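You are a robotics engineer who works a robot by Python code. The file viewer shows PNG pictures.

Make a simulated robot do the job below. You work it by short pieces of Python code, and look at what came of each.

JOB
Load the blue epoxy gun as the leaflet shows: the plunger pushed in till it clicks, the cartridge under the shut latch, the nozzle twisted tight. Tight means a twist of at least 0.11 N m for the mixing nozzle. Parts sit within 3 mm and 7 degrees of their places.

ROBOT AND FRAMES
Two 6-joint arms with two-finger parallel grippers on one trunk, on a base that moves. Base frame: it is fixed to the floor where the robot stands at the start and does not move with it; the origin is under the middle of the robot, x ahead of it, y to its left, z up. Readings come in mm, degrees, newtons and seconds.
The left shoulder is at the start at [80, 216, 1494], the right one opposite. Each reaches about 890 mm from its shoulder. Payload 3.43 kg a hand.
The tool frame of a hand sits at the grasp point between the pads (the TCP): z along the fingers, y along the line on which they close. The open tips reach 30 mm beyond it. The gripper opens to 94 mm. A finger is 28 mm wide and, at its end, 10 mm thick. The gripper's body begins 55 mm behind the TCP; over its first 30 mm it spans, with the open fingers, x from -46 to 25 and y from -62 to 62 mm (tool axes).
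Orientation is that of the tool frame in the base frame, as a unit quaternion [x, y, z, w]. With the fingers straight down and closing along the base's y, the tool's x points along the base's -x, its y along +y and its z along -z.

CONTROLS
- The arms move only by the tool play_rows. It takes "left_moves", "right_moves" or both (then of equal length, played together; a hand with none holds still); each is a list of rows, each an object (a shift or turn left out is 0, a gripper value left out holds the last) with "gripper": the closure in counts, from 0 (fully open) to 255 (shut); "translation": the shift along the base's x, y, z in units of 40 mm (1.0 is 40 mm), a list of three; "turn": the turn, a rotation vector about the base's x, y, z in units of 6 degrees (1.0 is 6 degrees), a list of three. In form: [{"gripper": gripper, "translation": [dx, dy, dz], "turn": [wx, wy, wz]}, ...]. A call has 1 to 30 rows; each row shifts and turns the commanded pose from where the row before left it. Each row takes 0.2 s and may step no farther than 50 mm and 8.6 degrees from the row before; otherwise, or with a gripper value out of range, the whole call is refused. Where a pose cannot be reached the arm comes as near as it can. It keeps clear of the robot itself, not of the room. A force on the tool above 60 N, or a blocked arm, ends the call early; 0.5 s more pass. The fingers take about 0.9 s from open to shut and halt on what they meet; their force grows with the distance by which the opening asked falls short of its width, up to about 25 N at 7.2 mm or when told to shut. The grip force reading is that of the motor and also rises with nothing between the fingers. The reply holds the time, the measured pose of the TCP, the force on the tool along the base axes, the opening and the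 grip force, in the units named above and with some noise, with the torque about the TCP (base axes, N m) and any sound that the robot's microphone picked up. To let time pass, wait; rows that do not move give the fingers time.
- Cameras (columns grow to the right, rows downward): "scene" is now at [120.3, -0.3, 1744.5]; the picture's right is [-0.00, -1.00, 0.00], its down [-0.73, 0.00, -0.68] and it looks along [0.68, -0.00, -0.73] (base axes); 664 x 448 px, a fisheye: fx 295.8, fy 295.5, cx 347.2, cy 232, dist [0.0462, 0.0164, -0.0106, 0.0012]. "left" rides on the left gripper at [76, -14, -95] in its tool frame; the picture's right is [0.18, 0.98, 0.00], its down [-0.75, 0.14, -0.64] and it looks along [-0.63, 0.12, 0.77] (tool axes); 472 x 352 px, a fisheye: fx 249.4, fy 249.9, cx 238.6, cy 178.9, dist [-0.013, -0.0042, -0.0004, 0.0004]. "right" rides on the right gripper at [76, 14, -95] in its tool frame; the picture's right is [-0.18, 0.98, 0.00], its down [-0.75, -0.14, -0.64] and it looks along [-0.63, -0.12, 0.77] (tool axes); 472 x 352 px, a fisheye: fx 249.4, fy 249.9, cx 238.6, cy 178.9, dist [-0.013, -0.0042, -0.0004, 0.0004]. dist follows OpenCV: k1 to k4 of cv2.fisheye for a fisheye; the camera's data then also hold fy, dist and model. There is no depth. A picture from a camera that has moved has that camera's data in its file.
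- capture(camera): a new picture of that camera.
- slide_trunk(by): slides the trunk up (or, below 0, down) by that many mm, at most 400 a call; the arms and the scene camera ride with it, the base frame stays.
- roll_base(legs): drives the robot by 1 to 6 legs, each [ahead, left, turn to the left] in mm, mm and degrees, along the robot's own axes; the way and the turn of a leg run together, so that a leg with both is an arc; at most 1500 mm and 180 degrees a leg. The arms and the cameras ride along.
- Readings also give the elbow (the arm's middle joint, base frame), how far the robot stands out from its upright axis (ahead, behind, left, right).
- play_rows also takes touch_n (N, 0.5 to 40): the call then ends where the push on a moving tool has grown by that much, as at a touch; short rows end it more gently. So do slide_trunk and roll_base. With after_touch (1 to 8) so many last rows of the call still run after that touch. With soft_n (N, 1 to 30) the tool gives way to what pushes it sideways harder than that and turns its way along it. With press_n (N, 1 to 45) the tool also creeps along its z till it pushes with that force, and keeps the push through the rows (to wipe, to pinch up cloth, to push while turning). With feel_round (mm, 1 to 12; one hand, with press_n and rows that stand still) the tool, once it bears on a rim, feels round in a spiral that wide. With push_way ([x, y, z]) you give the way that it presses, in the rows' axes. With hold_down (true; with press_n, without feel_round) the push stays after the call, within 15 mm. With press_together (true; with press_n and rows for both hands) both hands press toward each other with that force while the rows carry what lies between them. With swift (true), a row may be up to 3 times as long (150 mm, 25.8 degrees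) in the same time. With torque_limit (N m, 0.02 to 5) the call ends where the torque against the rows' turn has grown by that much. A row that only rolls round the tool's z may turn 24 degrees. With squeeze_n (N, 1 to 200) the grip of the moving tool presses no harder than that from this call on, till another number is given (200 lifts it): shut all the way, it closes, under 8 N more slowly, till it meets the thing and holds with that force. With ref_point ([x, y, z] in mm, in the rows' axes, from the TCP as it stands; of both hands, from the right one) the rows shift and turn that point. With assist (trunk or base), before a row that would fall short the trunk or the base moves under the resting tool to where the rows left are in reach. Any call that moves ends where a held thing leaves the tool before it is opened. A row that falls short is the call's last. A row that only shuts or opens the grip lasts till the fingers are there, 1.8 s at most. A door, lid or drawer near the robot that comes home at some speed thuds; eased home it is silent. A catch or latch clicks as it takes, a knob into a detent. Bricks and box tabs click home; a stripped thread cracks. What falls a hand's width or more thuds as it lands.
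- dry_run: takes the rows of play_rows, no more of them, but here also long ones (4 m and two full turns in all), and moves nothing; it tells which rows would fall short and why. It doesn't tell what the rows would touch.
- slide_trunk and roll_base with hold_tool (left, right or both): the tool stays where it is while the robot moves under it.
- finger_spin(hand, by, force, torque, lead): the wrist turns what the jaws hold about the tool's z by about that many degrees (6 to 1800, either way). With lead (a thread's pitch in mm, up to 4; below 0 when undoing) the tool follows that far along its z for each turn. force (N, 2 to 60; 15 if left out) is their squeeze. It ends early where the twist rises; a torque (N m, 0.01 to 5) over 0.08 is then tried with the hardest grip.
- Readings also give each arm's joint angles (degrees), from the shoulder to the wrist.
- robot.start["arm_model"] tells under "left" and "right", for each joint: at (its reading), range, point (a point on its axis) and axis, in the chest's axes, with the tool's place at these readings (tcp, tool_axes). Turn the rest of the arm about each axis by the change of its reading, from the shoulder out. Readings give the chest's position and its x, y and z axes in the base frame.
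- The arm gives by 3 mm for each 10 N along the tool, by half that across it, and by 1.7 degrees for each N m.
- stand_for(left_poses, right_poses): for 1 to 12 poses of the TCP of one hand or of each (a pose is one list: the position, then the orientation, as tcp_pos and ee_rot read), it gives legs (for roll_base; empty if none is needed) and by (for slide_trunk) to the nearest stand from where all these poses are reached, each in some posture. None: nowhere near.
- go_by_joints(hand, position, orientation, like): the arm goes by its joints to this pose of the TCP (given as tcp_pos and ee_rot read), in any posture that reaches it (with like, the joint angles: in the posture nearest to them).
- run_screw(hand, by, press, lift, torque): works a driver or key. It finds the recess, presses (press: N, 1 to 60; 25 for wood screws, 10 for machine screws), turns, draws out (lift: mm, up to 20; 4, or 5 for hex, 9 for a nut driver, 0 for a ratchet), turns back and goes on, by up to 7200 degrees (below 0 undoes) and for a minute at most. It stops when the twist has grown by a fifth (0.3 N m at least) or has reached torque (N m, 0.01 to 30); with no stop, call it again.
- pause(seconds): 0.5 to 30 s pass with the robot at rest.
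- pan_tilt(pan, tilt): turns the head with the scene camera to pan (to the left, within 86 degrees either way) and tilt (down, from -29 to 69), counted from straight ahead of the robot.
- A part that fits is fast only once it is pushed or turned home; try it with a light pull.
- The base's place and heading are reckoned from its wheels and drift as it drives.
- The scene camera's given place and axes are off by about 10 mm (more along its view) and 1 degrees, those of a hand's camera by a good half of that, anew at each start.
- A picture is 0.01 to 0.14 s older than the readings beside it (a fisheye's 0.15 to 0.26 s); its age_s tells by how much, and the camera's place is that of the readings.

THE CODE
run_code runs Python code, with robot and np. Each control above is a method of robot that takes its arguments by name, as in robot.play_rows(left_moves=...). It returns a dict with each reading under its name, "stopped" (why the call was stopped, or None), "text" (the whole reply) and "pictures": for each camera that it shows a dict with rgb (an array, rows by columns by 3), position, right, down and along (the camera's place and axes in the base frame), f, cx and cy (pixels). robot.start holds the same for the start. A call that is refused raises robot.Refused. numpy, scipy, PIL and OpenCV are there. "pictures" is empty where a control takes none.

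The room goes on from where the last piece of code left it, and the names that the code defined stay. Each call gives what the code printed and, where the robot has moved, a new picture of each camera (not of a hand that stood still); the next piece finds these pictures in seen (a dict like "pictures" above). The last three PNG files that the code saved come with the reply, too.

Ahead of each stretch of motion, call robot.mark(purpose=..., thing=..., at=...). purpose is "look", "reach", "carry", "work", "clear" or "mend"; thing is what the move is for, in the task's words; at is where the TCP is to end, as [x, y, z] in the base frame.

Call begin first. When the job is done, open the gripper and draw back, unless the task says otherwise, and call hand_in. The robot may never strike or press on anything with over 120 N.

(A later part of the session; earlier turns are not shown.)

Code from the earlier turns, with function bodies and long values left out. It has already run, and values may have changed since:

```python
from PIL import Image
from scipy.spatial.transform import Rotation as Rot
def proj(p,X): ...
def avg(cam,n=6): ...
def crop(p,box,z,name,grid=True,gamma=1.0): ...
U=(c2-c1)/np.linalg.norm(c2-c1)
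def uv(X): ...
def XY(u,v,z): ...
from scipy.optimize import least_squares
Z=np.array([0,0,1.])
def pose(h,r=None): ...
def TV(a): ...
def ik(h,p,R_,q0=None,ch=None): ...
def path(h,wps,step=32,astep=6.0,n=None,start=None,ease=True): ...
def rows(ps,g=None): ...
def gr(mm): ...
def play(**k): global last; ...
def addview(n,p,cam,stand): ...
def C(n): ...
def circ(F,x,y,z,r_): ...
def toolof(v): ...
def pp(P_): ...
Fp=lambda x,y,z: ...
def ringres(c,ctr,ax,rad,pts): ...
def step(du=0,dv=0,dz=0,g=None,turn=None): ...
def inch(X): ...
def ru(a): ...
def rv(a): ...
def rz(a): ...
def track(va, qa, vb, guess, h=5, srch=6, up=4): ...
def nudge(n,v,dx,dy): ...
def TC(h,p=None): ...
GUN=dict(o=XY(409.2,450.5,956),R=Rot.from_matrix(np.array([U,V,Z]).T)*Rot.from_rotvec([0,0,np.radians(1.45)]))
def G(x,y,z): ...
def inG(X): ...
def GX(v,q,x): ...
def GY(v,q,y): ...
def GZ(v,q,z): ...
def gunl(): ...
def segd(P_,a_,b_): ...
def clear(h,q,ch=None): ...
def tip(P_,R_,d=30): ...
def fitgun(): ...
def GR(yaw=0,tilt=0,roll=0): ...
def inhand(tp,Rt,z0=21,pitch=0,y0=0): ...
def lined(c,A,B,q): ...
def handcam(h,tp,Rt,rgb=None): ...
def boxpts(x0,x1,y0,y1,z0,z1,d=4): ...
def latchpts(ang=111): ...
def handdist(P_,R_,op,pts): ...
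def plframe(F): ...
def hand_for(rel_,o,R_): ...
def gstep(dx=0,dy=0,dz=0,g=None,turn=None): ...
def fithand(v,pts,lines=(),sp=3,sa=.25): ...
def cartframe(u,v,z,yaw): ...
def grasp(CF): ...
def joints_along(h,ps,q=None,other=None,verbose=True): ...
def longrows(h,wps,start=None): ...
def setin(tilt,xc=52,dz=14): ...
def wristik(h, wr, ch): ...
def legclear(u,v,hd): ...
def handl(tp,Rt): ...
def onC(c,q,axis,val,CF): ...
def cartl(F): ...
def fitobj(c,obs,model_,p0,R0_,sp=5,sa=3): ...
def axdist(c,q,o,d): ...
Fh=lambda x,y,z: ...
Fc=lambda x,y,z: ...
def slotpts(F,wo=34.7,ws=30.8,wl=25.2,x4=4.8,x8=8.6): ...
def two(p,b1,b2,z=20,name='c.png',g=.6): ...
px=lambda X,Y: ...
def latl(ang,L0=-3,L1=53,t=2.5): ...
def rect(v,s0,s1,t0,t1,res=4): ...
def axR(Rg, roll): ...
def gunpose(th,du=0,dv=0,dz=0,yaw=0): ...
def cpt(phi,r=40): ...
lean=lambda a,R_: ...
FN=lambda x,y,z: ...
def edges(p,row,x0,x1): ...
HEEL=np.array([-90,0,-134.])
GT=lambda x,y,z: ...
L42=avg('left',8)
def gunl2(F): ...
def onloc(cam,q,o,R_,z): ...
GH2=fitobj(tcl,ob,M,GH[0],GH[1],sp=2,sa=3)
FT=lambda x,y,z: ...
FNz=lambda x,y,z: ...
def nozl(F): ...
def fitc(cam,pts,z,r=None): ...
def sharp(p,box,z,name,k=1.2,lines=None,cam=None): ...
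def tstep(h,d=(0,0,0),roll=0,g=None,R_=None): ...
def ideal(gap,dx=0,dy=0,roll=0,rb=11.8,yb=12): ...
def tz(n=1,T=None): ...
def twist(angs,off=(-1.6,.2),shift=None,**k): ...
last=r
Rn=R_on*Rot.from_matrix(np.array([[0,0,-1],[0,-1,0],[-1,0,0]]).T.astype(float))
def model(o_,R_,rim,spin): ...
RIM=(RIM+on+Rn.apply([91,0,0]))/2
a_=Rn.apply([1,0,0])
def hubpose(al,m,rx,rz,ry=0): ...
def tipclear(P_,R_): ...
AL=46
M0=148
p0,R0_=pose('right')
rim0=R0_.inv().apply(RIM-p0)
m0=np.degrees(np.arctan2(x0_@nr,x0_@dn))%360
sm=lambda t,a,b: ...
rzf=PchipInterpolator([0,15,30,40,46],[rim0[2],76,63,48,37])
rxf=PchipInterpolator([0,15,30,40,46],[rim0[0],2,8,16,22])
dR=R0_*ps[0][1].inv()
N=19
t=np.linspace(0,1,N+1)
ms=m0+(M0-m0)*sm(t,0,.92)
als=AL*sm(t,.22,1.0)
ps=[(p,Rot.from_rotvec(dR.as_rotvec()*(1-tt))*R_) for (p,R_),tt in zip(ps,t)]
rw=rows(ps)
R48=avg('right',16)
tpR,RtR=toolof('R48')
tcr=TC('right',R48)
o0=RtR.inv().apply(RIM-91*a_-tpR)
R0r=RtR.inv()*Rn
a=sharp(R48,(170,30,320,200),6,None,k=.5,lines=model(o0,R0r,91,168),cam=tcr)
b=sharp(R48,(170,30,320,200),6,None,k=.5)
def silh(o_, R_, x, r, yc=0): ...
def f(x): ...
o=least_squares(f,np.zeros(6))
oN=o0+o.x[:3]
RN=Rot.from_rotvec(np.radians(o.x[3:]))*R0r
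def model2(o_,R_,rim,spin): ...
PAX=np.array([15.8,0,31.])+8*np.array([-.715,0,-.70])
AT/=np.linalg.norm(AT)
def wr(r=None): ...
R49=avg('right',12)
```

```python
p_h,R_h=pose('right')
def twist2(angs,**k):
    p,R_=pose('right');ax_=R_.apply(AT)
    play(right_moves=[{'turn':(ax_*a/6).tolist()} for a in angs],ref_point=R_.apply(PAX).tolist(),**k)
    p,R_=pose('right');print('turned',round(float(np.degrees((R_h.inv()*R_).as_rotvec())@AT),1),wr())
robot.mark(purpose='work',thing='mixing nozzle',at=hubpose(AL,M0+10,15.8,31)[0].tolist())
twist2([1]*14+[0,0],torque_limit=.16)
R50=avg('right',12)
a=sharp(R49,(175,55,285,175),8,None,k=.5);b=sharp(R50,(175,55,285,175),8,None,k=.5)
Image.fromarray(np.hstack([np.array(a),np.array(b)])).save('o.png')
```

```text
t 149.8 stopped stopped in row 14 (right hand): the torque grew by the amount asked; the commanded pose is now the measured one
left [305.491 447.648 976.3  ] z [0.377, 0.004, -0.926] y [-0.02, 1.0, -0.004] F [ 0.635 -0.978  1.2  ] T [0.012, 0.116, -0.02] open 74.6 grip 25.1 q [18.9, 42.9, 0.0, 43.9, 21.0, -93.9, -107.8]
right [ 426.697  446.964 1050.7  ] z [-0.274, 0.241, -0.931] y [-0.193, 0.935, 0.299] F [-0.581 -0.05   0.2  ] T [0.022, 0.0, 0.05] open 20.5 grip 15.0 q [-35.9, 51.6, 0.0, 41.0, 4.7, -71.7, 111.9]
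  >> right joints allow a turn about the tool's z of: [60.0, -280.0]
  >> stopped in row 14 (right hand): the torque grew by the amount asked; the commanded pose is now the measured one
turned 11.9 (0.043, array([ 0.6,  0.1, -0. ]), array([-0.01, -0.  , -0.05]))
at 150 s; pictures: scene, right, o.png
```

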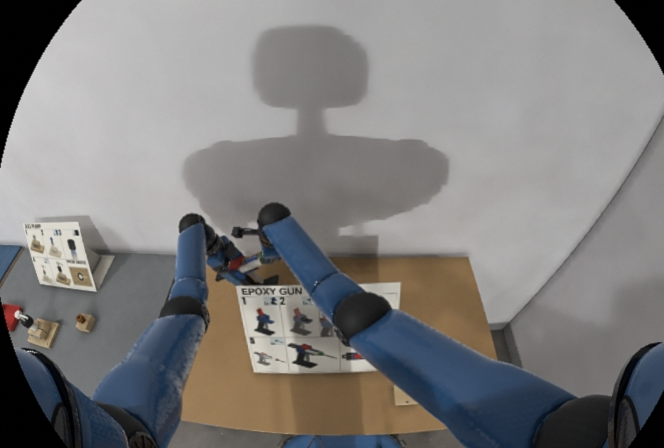

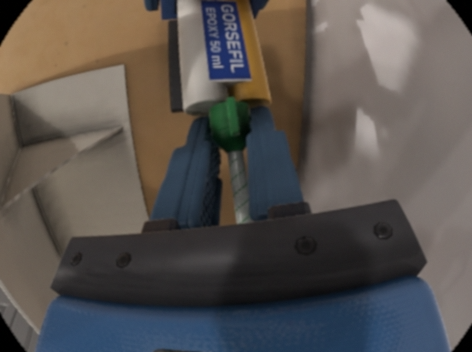

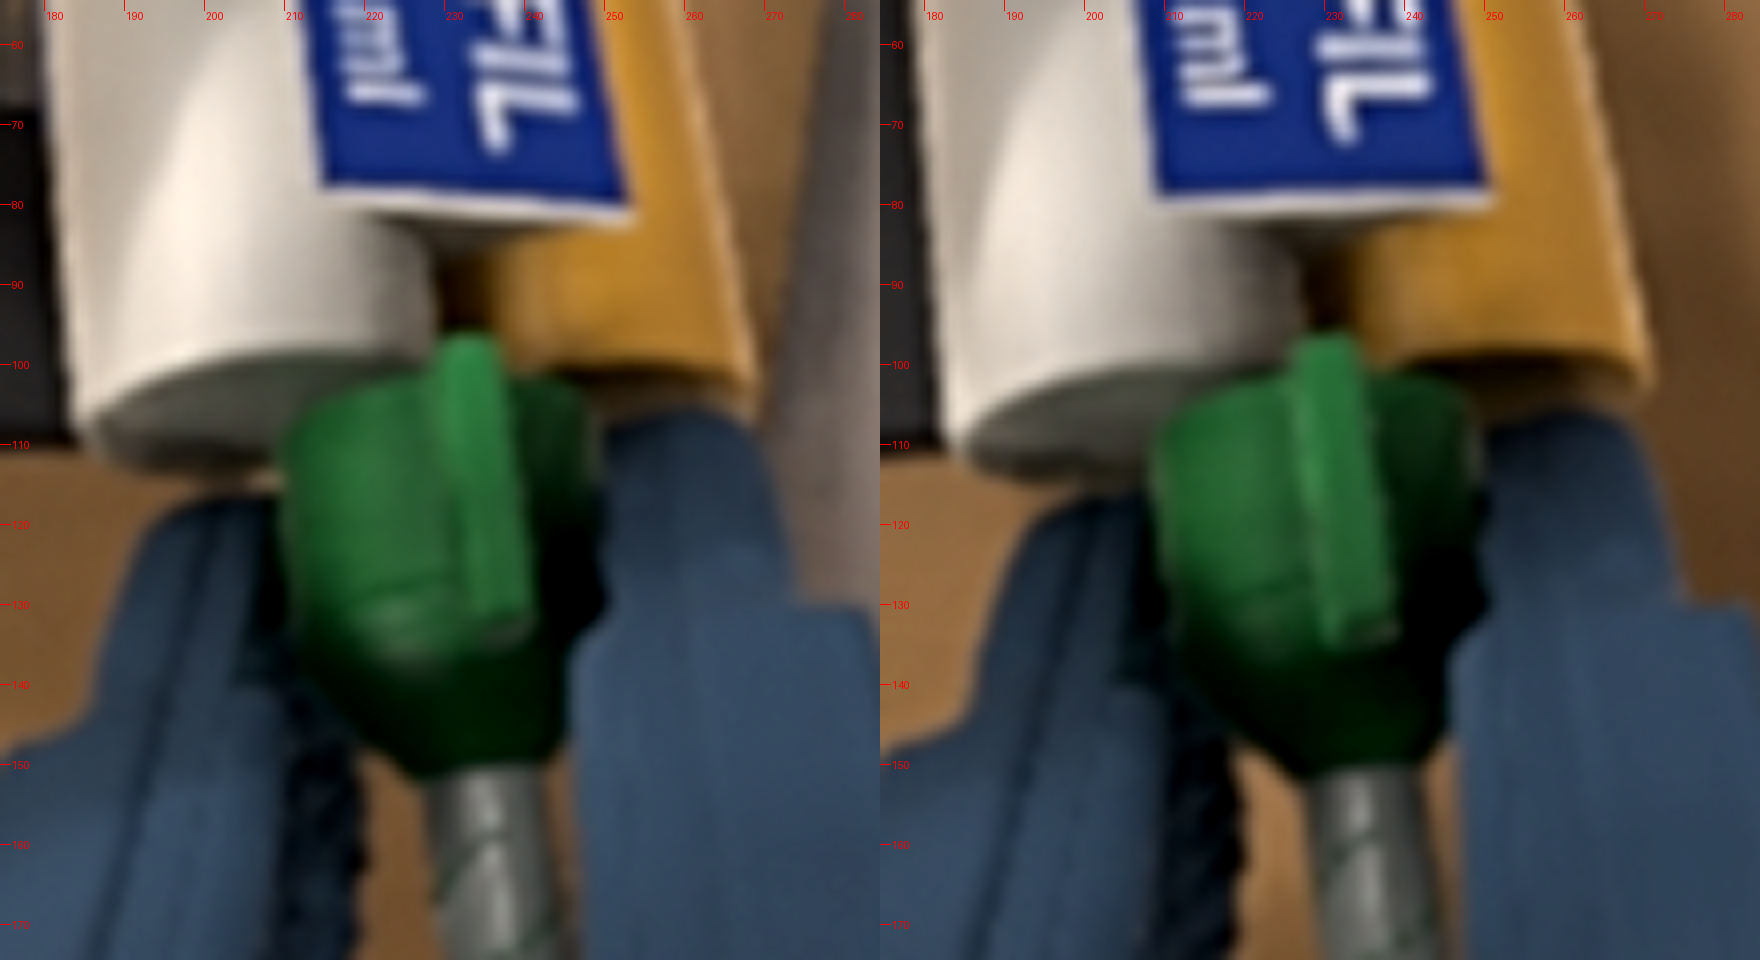

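```python
twist2([1]*5+[0,0,0],squeeze_n=20,torque_limit=.19)
for i in range(2):
    last=robot.pause(seconds=.5);print(wr(),last['right_grasp_force'])
R51=avg('right',12)
a=sharp(R50,(175,55,285,175),8,None,k=.5);b=sharp(R51,(175,55,285,175),8,None,k=.5)
Image.fromarray(np.hstack([np.array(a),np.array(b)])).save('o.png')
```

```text
t 152.3 stopped None
left [305.265 447.869 976.4  ] z [0.381, 0.001, -0.925] y [-0.019, 1.0, -0.006] F [-0.14   0.625  1.1  ] T [-0.045, 0.044, 0.02] open 74.6 grip 25.3 q [19.0, 43.0, 0.0, 43.6, 21.1, -93.8, -107.8]
right [ 425.558  449.19  1051.4  ] z [-0.263, 0.192, -0.946] y [-0.154, 0.959, 0.237] F [ 0.992 -0.93  -0.2  ] T [0.094, -0.035, 0.18] open 20.9 grip 15.5 q [-35.4, 55.6, 0.0, 33.7, 6.3, -71.4, 113.9]
  >> right joints allow a turn about the tool's z of: [50.0, -280.0]
turned 16.3 (0.19, array([-0. , -1.6, -0.9]), array([-0.08, -0.01, -0.19]))
(0.172, array([-0.5, -1.5, -0.9]), array([-0.08,  0.04, -0.17])) 15.0
(0.145, array([-0.4, -1.7, -1.3]), array([-0.08, -0.01, -0.12])) 15.6
at 153 s; pictures: scene, right, o.png
```

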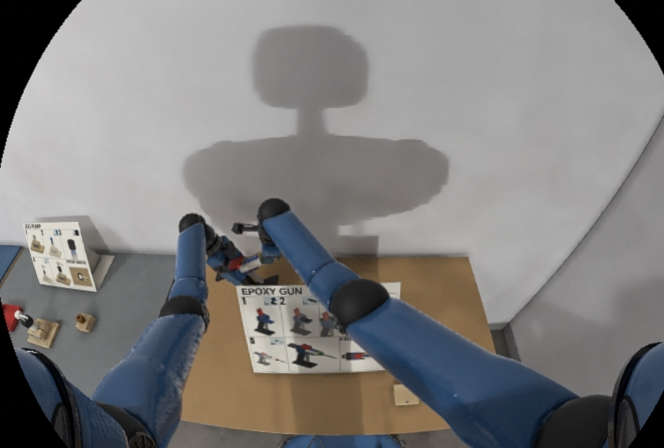

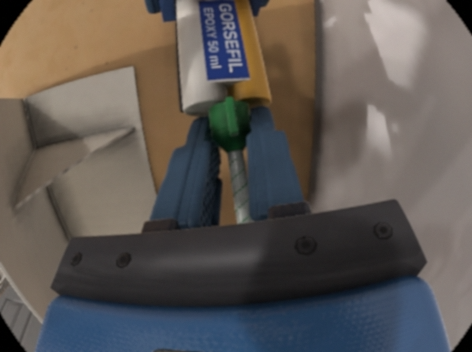

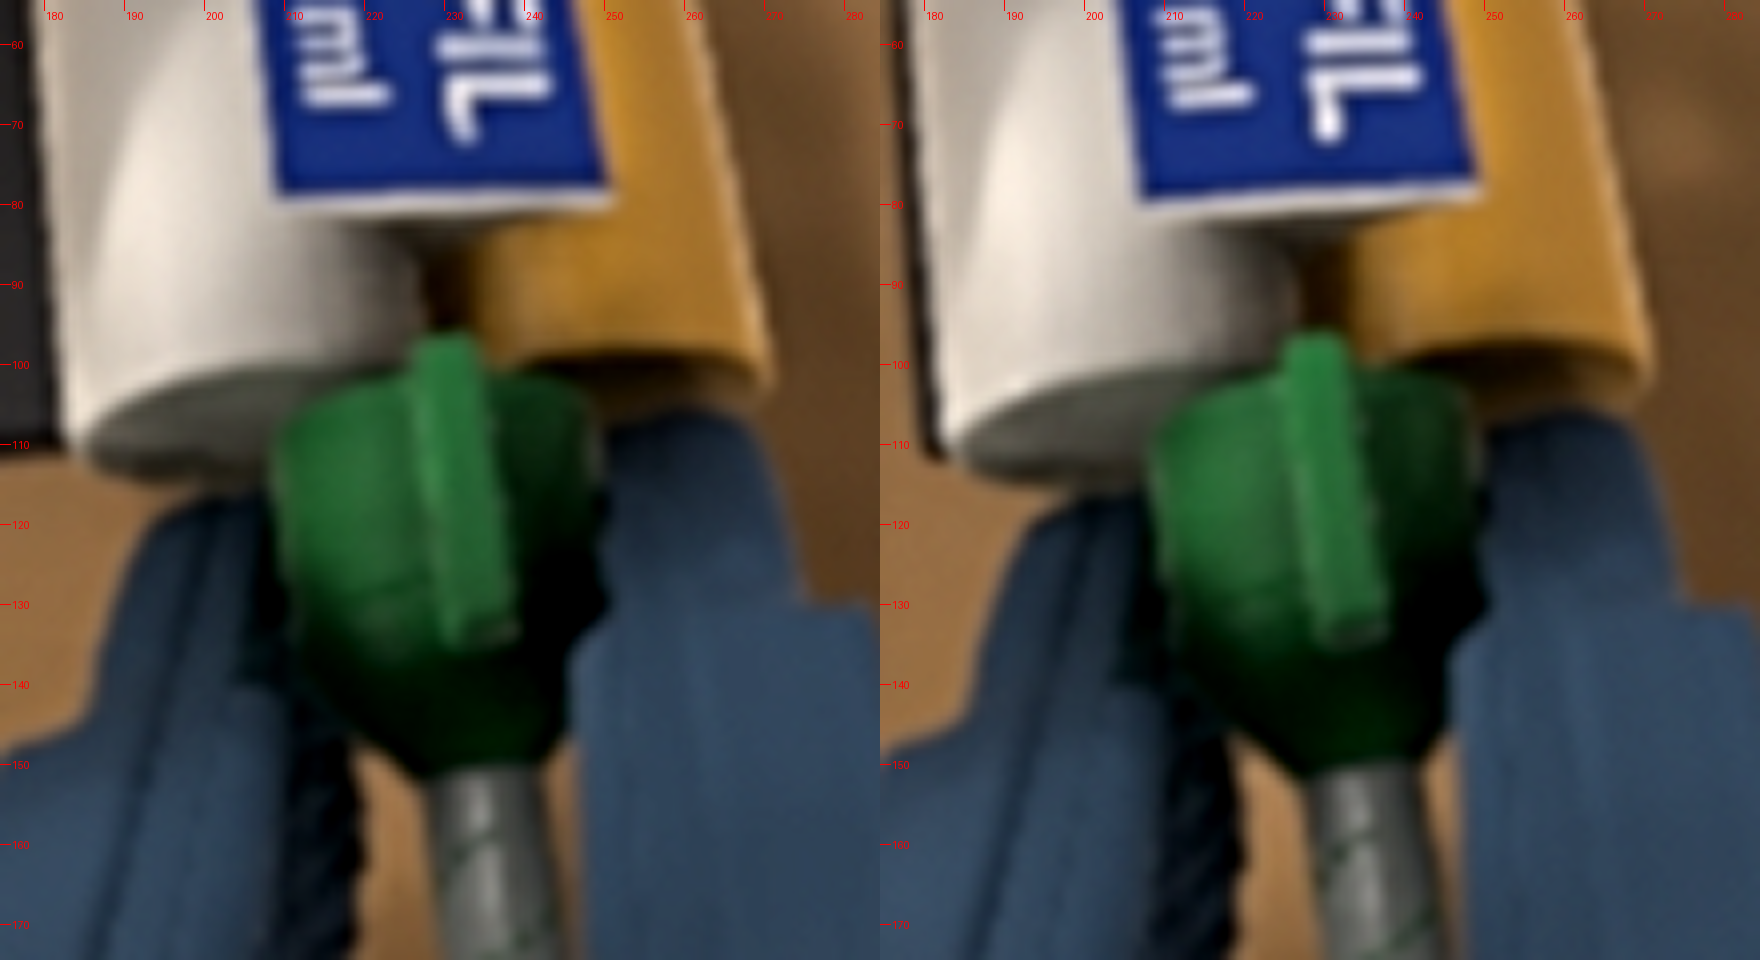

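```python
pA=pose('right')[0]
play(right_moves=[tstep('right',-AT*1.0) for i in range(5)],touch_n=3)
print(pose('right')[1].inv().apply(pose('right')[0]-pA)@AT,wr())
R52=avg('right',12);L52=avg('left',10);addview('L52',L52,'left',4);addview('R52',R52,'right',4)
a=sharp(R51,(175,55,285,175),8,None,k=.5);b=sharp(R52,(175,55,285,175),8,None,k=.5)
Image.fromarray(np.hstack([np.array(a),np.array(b)])).save('o.png')
Image.fromarray(np.hstack([L42['rgb'][:260,150:360],L52['rgb'][:260,150:360]])).resize((1680,1040),Image.BICUBIC).save('l.png')
```

```text
t 154.6 stopped stopped in row 4 (right hand): the force on the tool changed by as much as was asked; the commanded pose now lies on the row's line, as far along as the tool got
left [305.343 449.167 976.   ] z [0.376, 0.003, -0.927] y [-0.022, 1.0, -0.006] F [ 1.164 -0.124  1.6  ] T [-0.018, 0.009, 0.02] open 74.6 grip 24.7 q [18.9, 43.0, 0.0, 43.7, 20.9, -93.8, -107.6]
right [ 426.724  448.843 1051.2  ] z [-0.266, 0.182, -0.947] y [-0.157, 0.961, 0.229] F [-0.395 -0.809  0.7  ] T [0.111, 0.046, 0.04] open 20.9 grip 15.5 q [-35.3, 56.1, 0.0, 32.8, 6.6, -71.2, 113.6]
  >> right joints allow a turn about the tool's z of: [50.0, -280.0]
  >> stopped in row 4 (right hand): the force on the tool changed by as much as was asked; the commanded pose now lies on the row's line, as far along as the tool got
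-0.874838966160665 (0.124, array([ 0.7, -0.6, -0.7]), array([-0.12,  0.01, -0.05]))
at 155 s; pictures: scene, o.png, l.png
```

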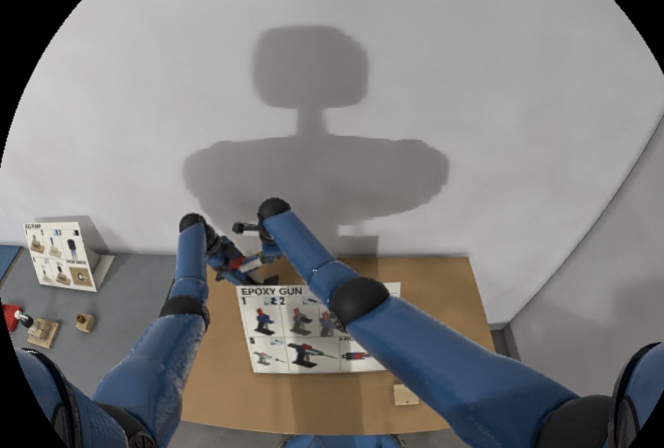

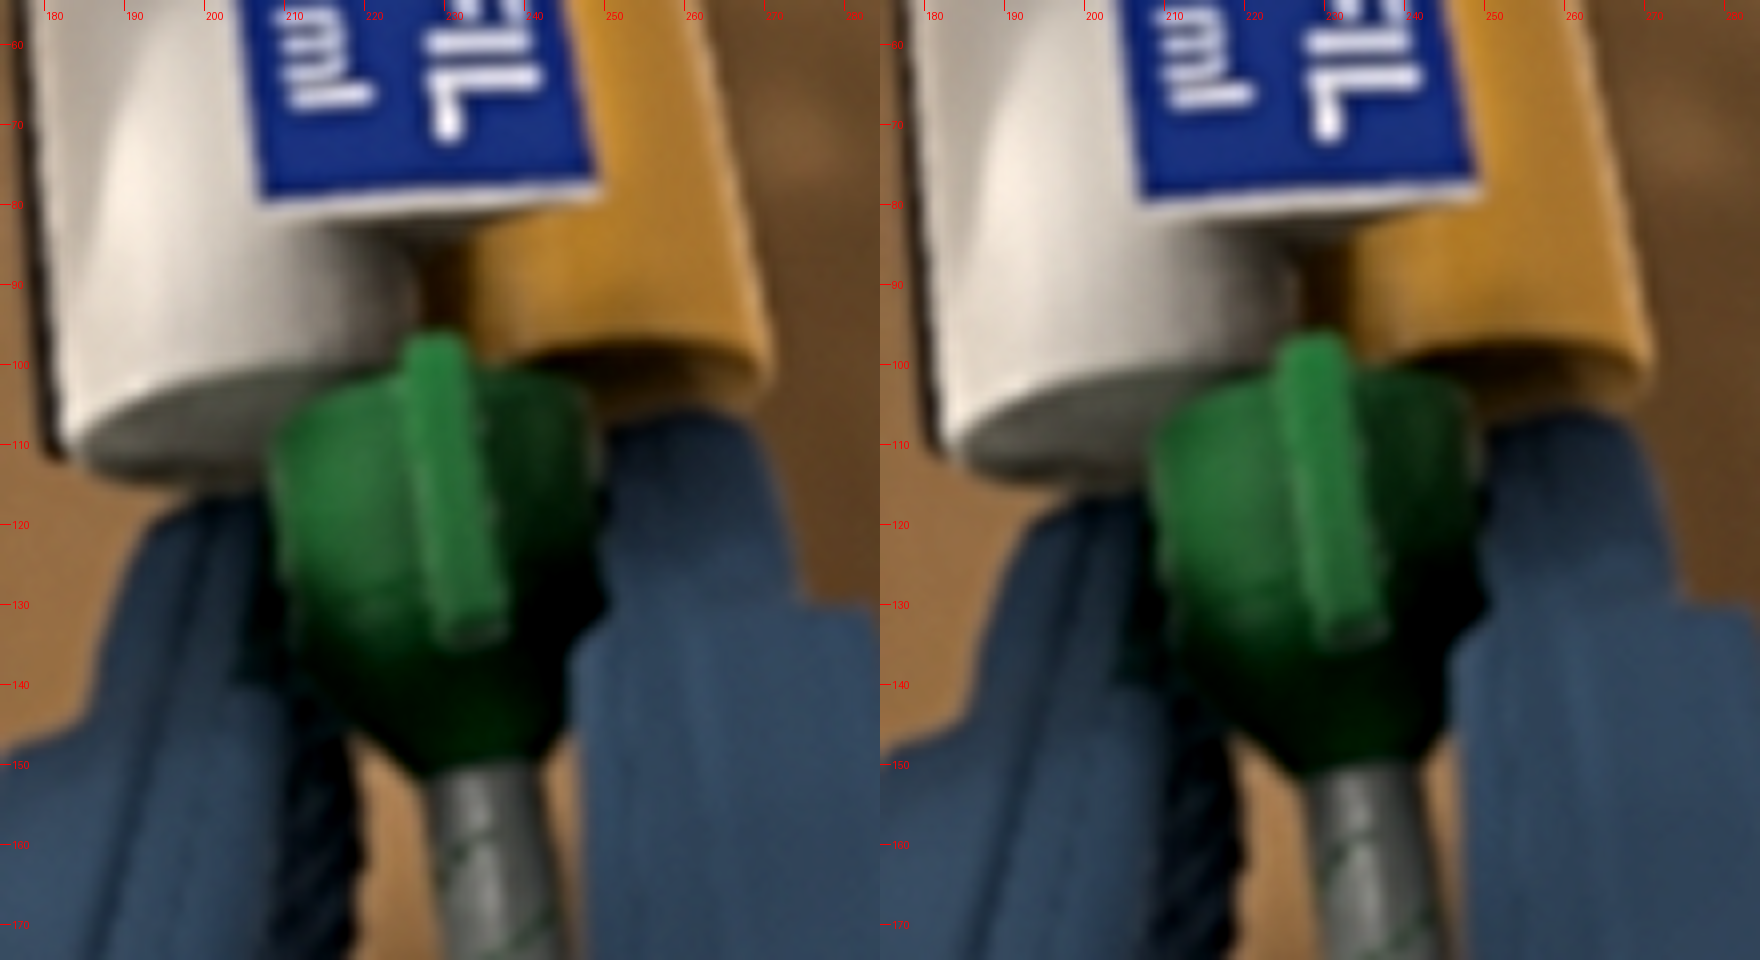

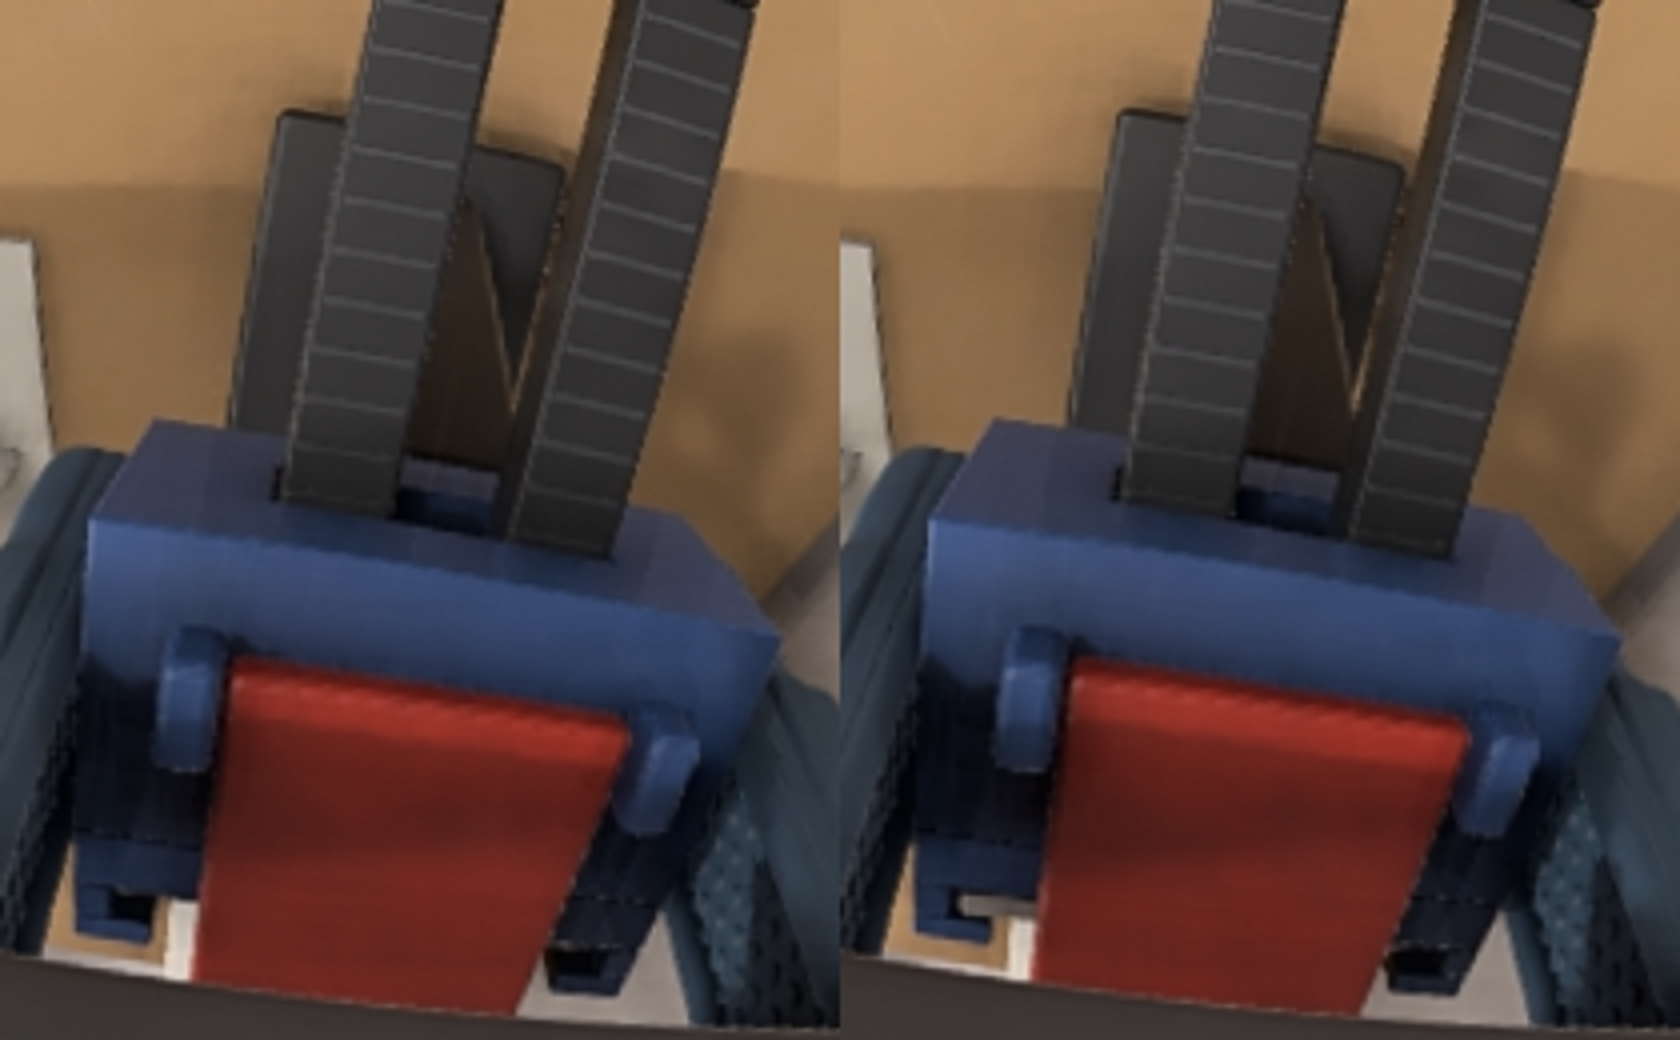

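```python
p0,R0_=pose('right');zt=R0_.apply([0,0,1])
Rend=Rot.from_rotvec(U*np.radians(4))*R0_
pr=path('right',[(p0-zt*42,R0_),(XY(520,425,1140),R0_),(XY(610,395,1160),Rend),(XY(720,370,1170),Rend)],step=26,n=20)
tpL,RtL=toolof('L52');oL=tpL+RtL.apply(GH2[0]);RL_=RtL*GH2[1]
rel=(GUN['R'].inv()*RL_).as_rotvec(degrees=True);print(rel,uv(oL+RL_.apply(HEEL)))
Hh=oL+RL_.apply(HEEL)
zg=RL_.apply([0,0,1]);rv_=np.cross(zg,Z);rv_=rv_/np.linalg.norm(rv_)*np.arccos(zg@Z);print(np.degrees(TV(rv_)))
pl0,Rl0=pose('left')
s=np.clip((np.arange(21)-4)/16,0,1);s=s*s*(3-2*s)
pl=[];gp_=[]
for a in s:
    Q=Rot.from_rotvec(rv_*a);dz=Z*(1.0*min(1,a*6));pl.append((Hh+Q.apply(pl0-Hh)+dz,Q*Rl0));gp_.append((Hh+Q.apply(oL-Hh)+dz,Q*RL_))
q=ql=None
for i,((p,R_),(pL,RLh),(o_,Rg_)) in enumerate(zip(pr,pl,gp_)):
    q,e=ik('right',p,R_,q);ql,el=ik('left',pL,RLh,ql)
    X=o_+Rg_.apply(np.outer(np.linspace(91,217,40),[1,0,0]));Xg=GUN['R'].inv().apply(X-GUN['o'])
    if i%2==0: print(i,uv(p).round(),q.round(),round(e,1),clear('right',q),min(handdist(p,R_,44,Xg).values()),'|',uv(pL).round(),ql[3].round(),clear('left',ql))
```

```text
[  0.428 -29.533   0.718] [312.182 448.801 820.912]
[-1.324 29.506 -0.   ]
0 [ 427.  449. 1051.] [-35.  56.   0.  32.   7. -71. 114.] 0.0 (161, 54) 18.3 | [305. 449. 976.] 43.0 (124, 84)
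2 [ 431.  445. 1075.] [-35.  53.   0.  43.   7. -78. 114.] 0.0 (170, 59) 21.9 | [305. 449. 976.] 43.0 (124, 84)
4 [ 448.  438. 1103.] [-34.  50.   0.  55.   7. -87. 114.] 0.0 (178, 59) 25.1 | [305. 449. 976.] 43.0 (124, 84)
6 [ 481.  432. 1125.] [-32.  46.   0.  66.   7. -94. 113.] 0.0 (179, 56) 29.7 | [309. 449. 976.] 45.0 (120, 82)
8 [ 519.  425. 1140.] [ -29.   42.    0.   76.    8. -101.  111.] 0.0 (178, 51) 42.5 | [318. 450. 977.] 49.0 (110, 77)
10 [ 553.  415. 1149.] [ -27.   38.    0.   85.    9. -105.  110.] 0.0 (178, 44) 71.2 | [331. 450. 976.] 52.0 (97, 73)
12 [ 589.  402. 1157.] [ -24.   34.    0.   94.    9. -109.  107.] 0.0 (181, 37) 106.6 | [345. 451. 974.] 55.0 (86, 73)
14 [ 625.  391. 1162.] [ -21.   31.    0.  101.   10. -112.  105.] 0.0 (184, 33) 142.6 | [359. 452. 970.] 56.0 (81, 74)
16 [ 662.  382. 1166.] [ -17.   29.    0.  106.   12. -115.  103.] 1.2 (186, 31) 177.1 | [371. 452. 965.] 56.0 (78, 74)
18 [ 699.  374. 1169.] [ -13.   25.    0.  110.   13. -115.  100.] 10.3 (190, 27) 205.8 | [380. 452. 962.] 55.0 (75, 74)
20 [ 720.  370. 1170.] [ -10.   24.    0.  113.   15. -115.   98.] 14.3 (192, 25) 219.3 | [383. 453. 960.] 54.0 (74, 74)
at 155 s; pictures: none, as the robot has not moved
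```

```python
pr=path('right',[(p0-zt*42,R0_),(XY(505,432,1132),R0_),(XY(590,425,1152),R0_)],step=26,n=12)
q=None;out=[]
for p,R_ in pr:
    q,e=ik('right',p,R_,q);out.append((q[3],q[5],e)+clear('right',q))
print(np.min(out,0),np.max(out,0))
RR_=rows(pr)
robot.mark(purpose='clear',thing='mixing nozzle',at=pr[-1][0].tolist())
play(right_moves=[{'gripper':gr(50)}]+[dict(r,gripper=gr(50) if i<4 else 0) for i,r in enumerate(RR_)],squeeze_n=200)
L53=avg('left',8)
robot.mark(purpose='carry',thing='epoxy gun',at=pl[-1][0].tolist())
play(left_moves=rows(pl[4:]))
L54=avg('left',10);addview('L54',L54,'left',4)
Image.fromarray(np.hstack([L53['rgb'][:260,150:360],L54['rgb'][:260,150:360]])).resize((1680,1040),Image.BICUBIC).save('l.png')
S54=avg('scene',12);crop(S54,(205,215,345,305),10,'s.png',gamma=.8)
```

```text
[  32.468 -107.782    0.     161.      53.   ] [ 85.853 -71.009   0.    179.     60.   ]
t 158.1 stopped None
left [305.255 448.987 976.   ] z [0.374, 0.002, -0.927] y [-0.023, 1.0, -0.007] F [ 0.645 -2.096  0.1  ] T [0.013, 0.027, -0.04] open 74.6 grip 24.5 q [18.8, 42.9, 0.0, 43.9, 20.9, -93.9, -107.7]
right [ 591.648  426.018 1153.4  ] z [-0.258, 0.183, -0.949] y [-0.152, 0.962, 0.227] F [ 0.761 -0.038 -0.3  ] T [-0.023, 0.022, -0.03] open 93.9 grip 0.1 q [-22.5, 38.3, 0.0, 85.9, 10.3, -108.2, 106.6]
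  >> right joints allow a turn about the tool's z of: [60.0, -270.0]
t 161.6 stopped None
left [382.961 451.53  959.8  ] z [-0.122, -0.021, -0.992] y [-0.024, 1.0, -0.018] F [ 0.188 -0.982 -1.9  ] T [0.028, -0.147, -0.03] open 74.6 grip 25.4 q [1.1, 36.9, 0.0, 54.4, -7.0, -92.4, -90.2]
right [ 591.201  426.014 1153.6  ] z [-0.258, 0.183, -0.949] y [-0.152, 0.962, 0.227] F [0.172 0.807 0.3  ] T [-0.04, -0.014, 0.0] open 93.9 grip 0.1 q [-22.5, 38.4, 0.0, 86.0, 10.2, -108.2, 106.7]
  >> left joints allow a turn about the tool's z of: [80.0, -260.0]
at 162 s; pictures: scene, right, left, l.png, s.png
```

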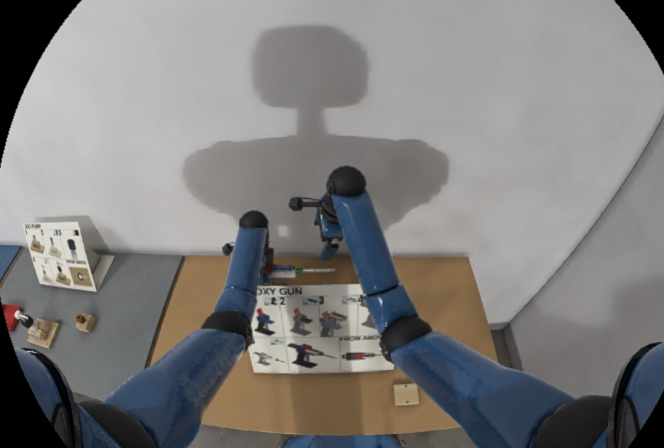

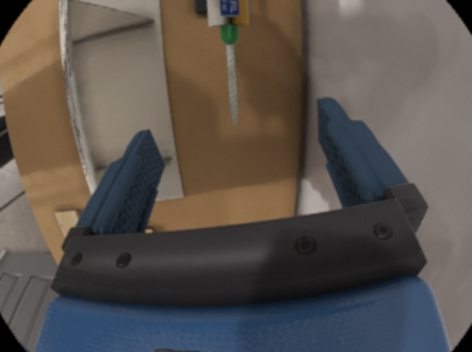

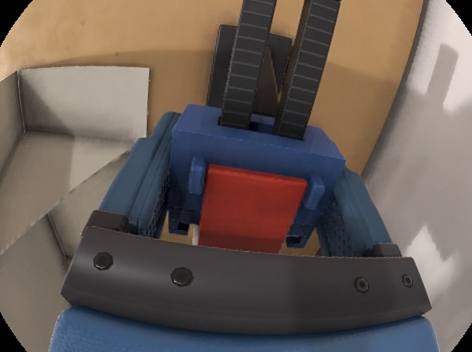

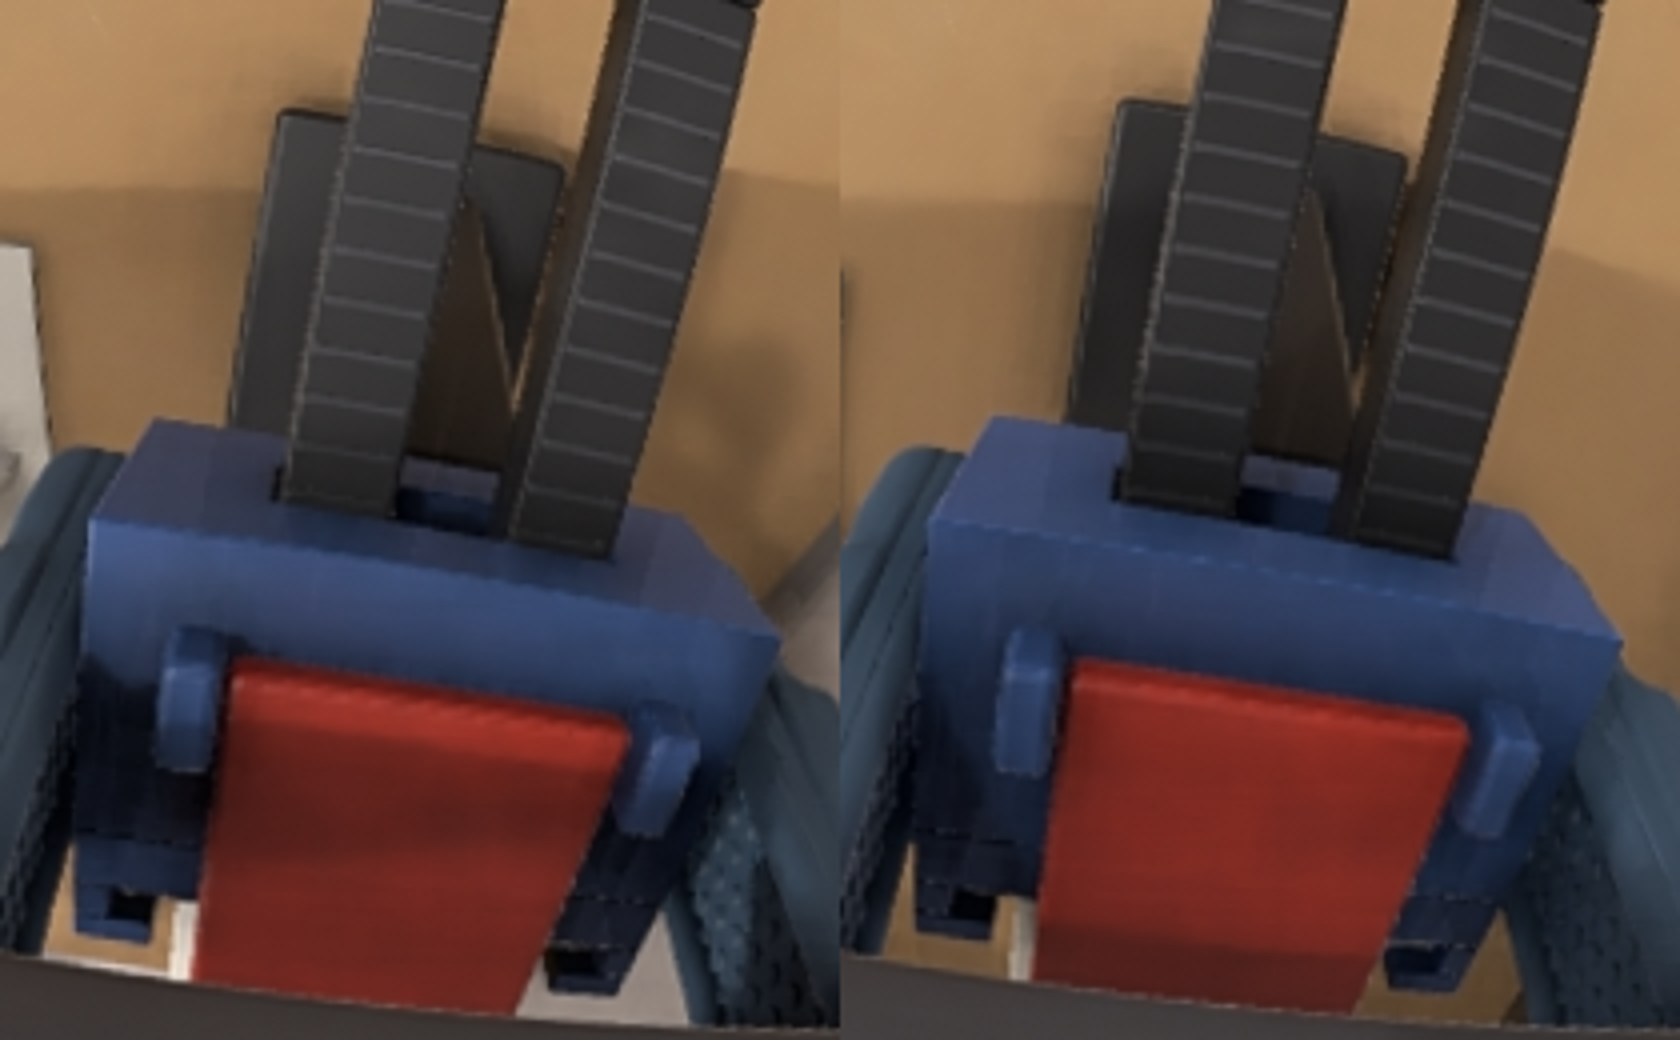

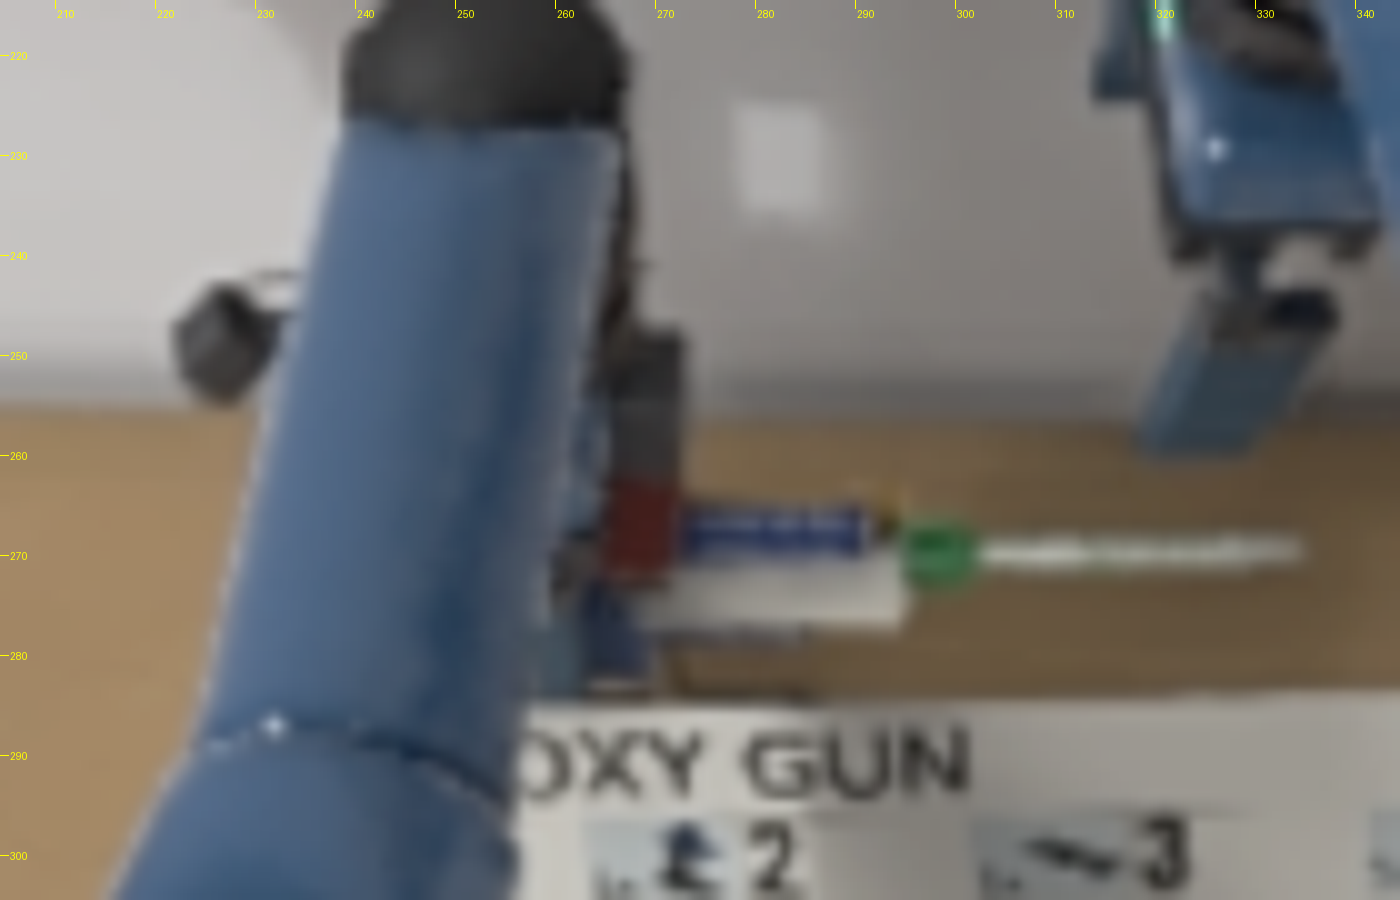

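```python
p0,R0_=pose('left');p1=p0-Z*1
pl=path('left',[(p1+Z*62-U*3,R0_),(XY(335,448,1075),GR(-90,0)),(XY(285,440,1100),GR(-90,8))],start=(p1,R0_),step=26)
q=None;out=[]
for p,R_ in pl:
    q,e=ik('left',p,R_,q);out.append((q[3],q[5],e)+clear('left',q))
print(np.min(out,0),np.max(out,0))
robot.mark(purpose='clear',thing='epoxy gun',at=pl[-1][0].tolist())
play(left_moves=[step(dz=-1),{'gripper':0},{}]+rows(pl))
L55=avg('left',14);addview('L55',L55,'left',4);R55=avg('right',12);addview('R55',R55,'right',4);S55=avg('scene',16);addview('P55',S55,'scene',4)
crop(L55,(160,40,320,250),6,'l.png',gamma=.7);crop(S55,(205,225,345,305),10,'s.png',gamma=.8);crop(R55,(185,0,285,135),8,'r.png',gamma=.8)
```

```text
[  54.377 -115.       0.      73.      72.   ] [ 72.994 -92.192   0.309 156.     90.   ]
t 165.1 stopped None
left [ 283.464  440.381 1100.4  ] z [0.131, 0.003, -0.991] y [-0.025, 1.0, 0.0] F [ 0.627 -0.084  0.8  ] T [-0.04, 0.009, 0.05] open 94.0 grip 0.0 q [16.5, 40.9, 0.0, 72.5, 8.1, -115.2, -101.8]
right [ 591.425  426.016 1153.5  ] z [-0.258, 0.183, -0.949] y [-0.152, 0.962, 0.227] F [-0.1    1.162  0.1  ] T [0.013, 0.005, -0.02] open 93.9 grip 0.1 q [-22.5, 38.4, 0.0, 86.0, 10.2, -108.2, 106.7]
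  >> left joints allow a turn about the tool's z of: [70.0, -270.0]
at 165 s; pictures: scene, left, l.png, s.png, r.png
```

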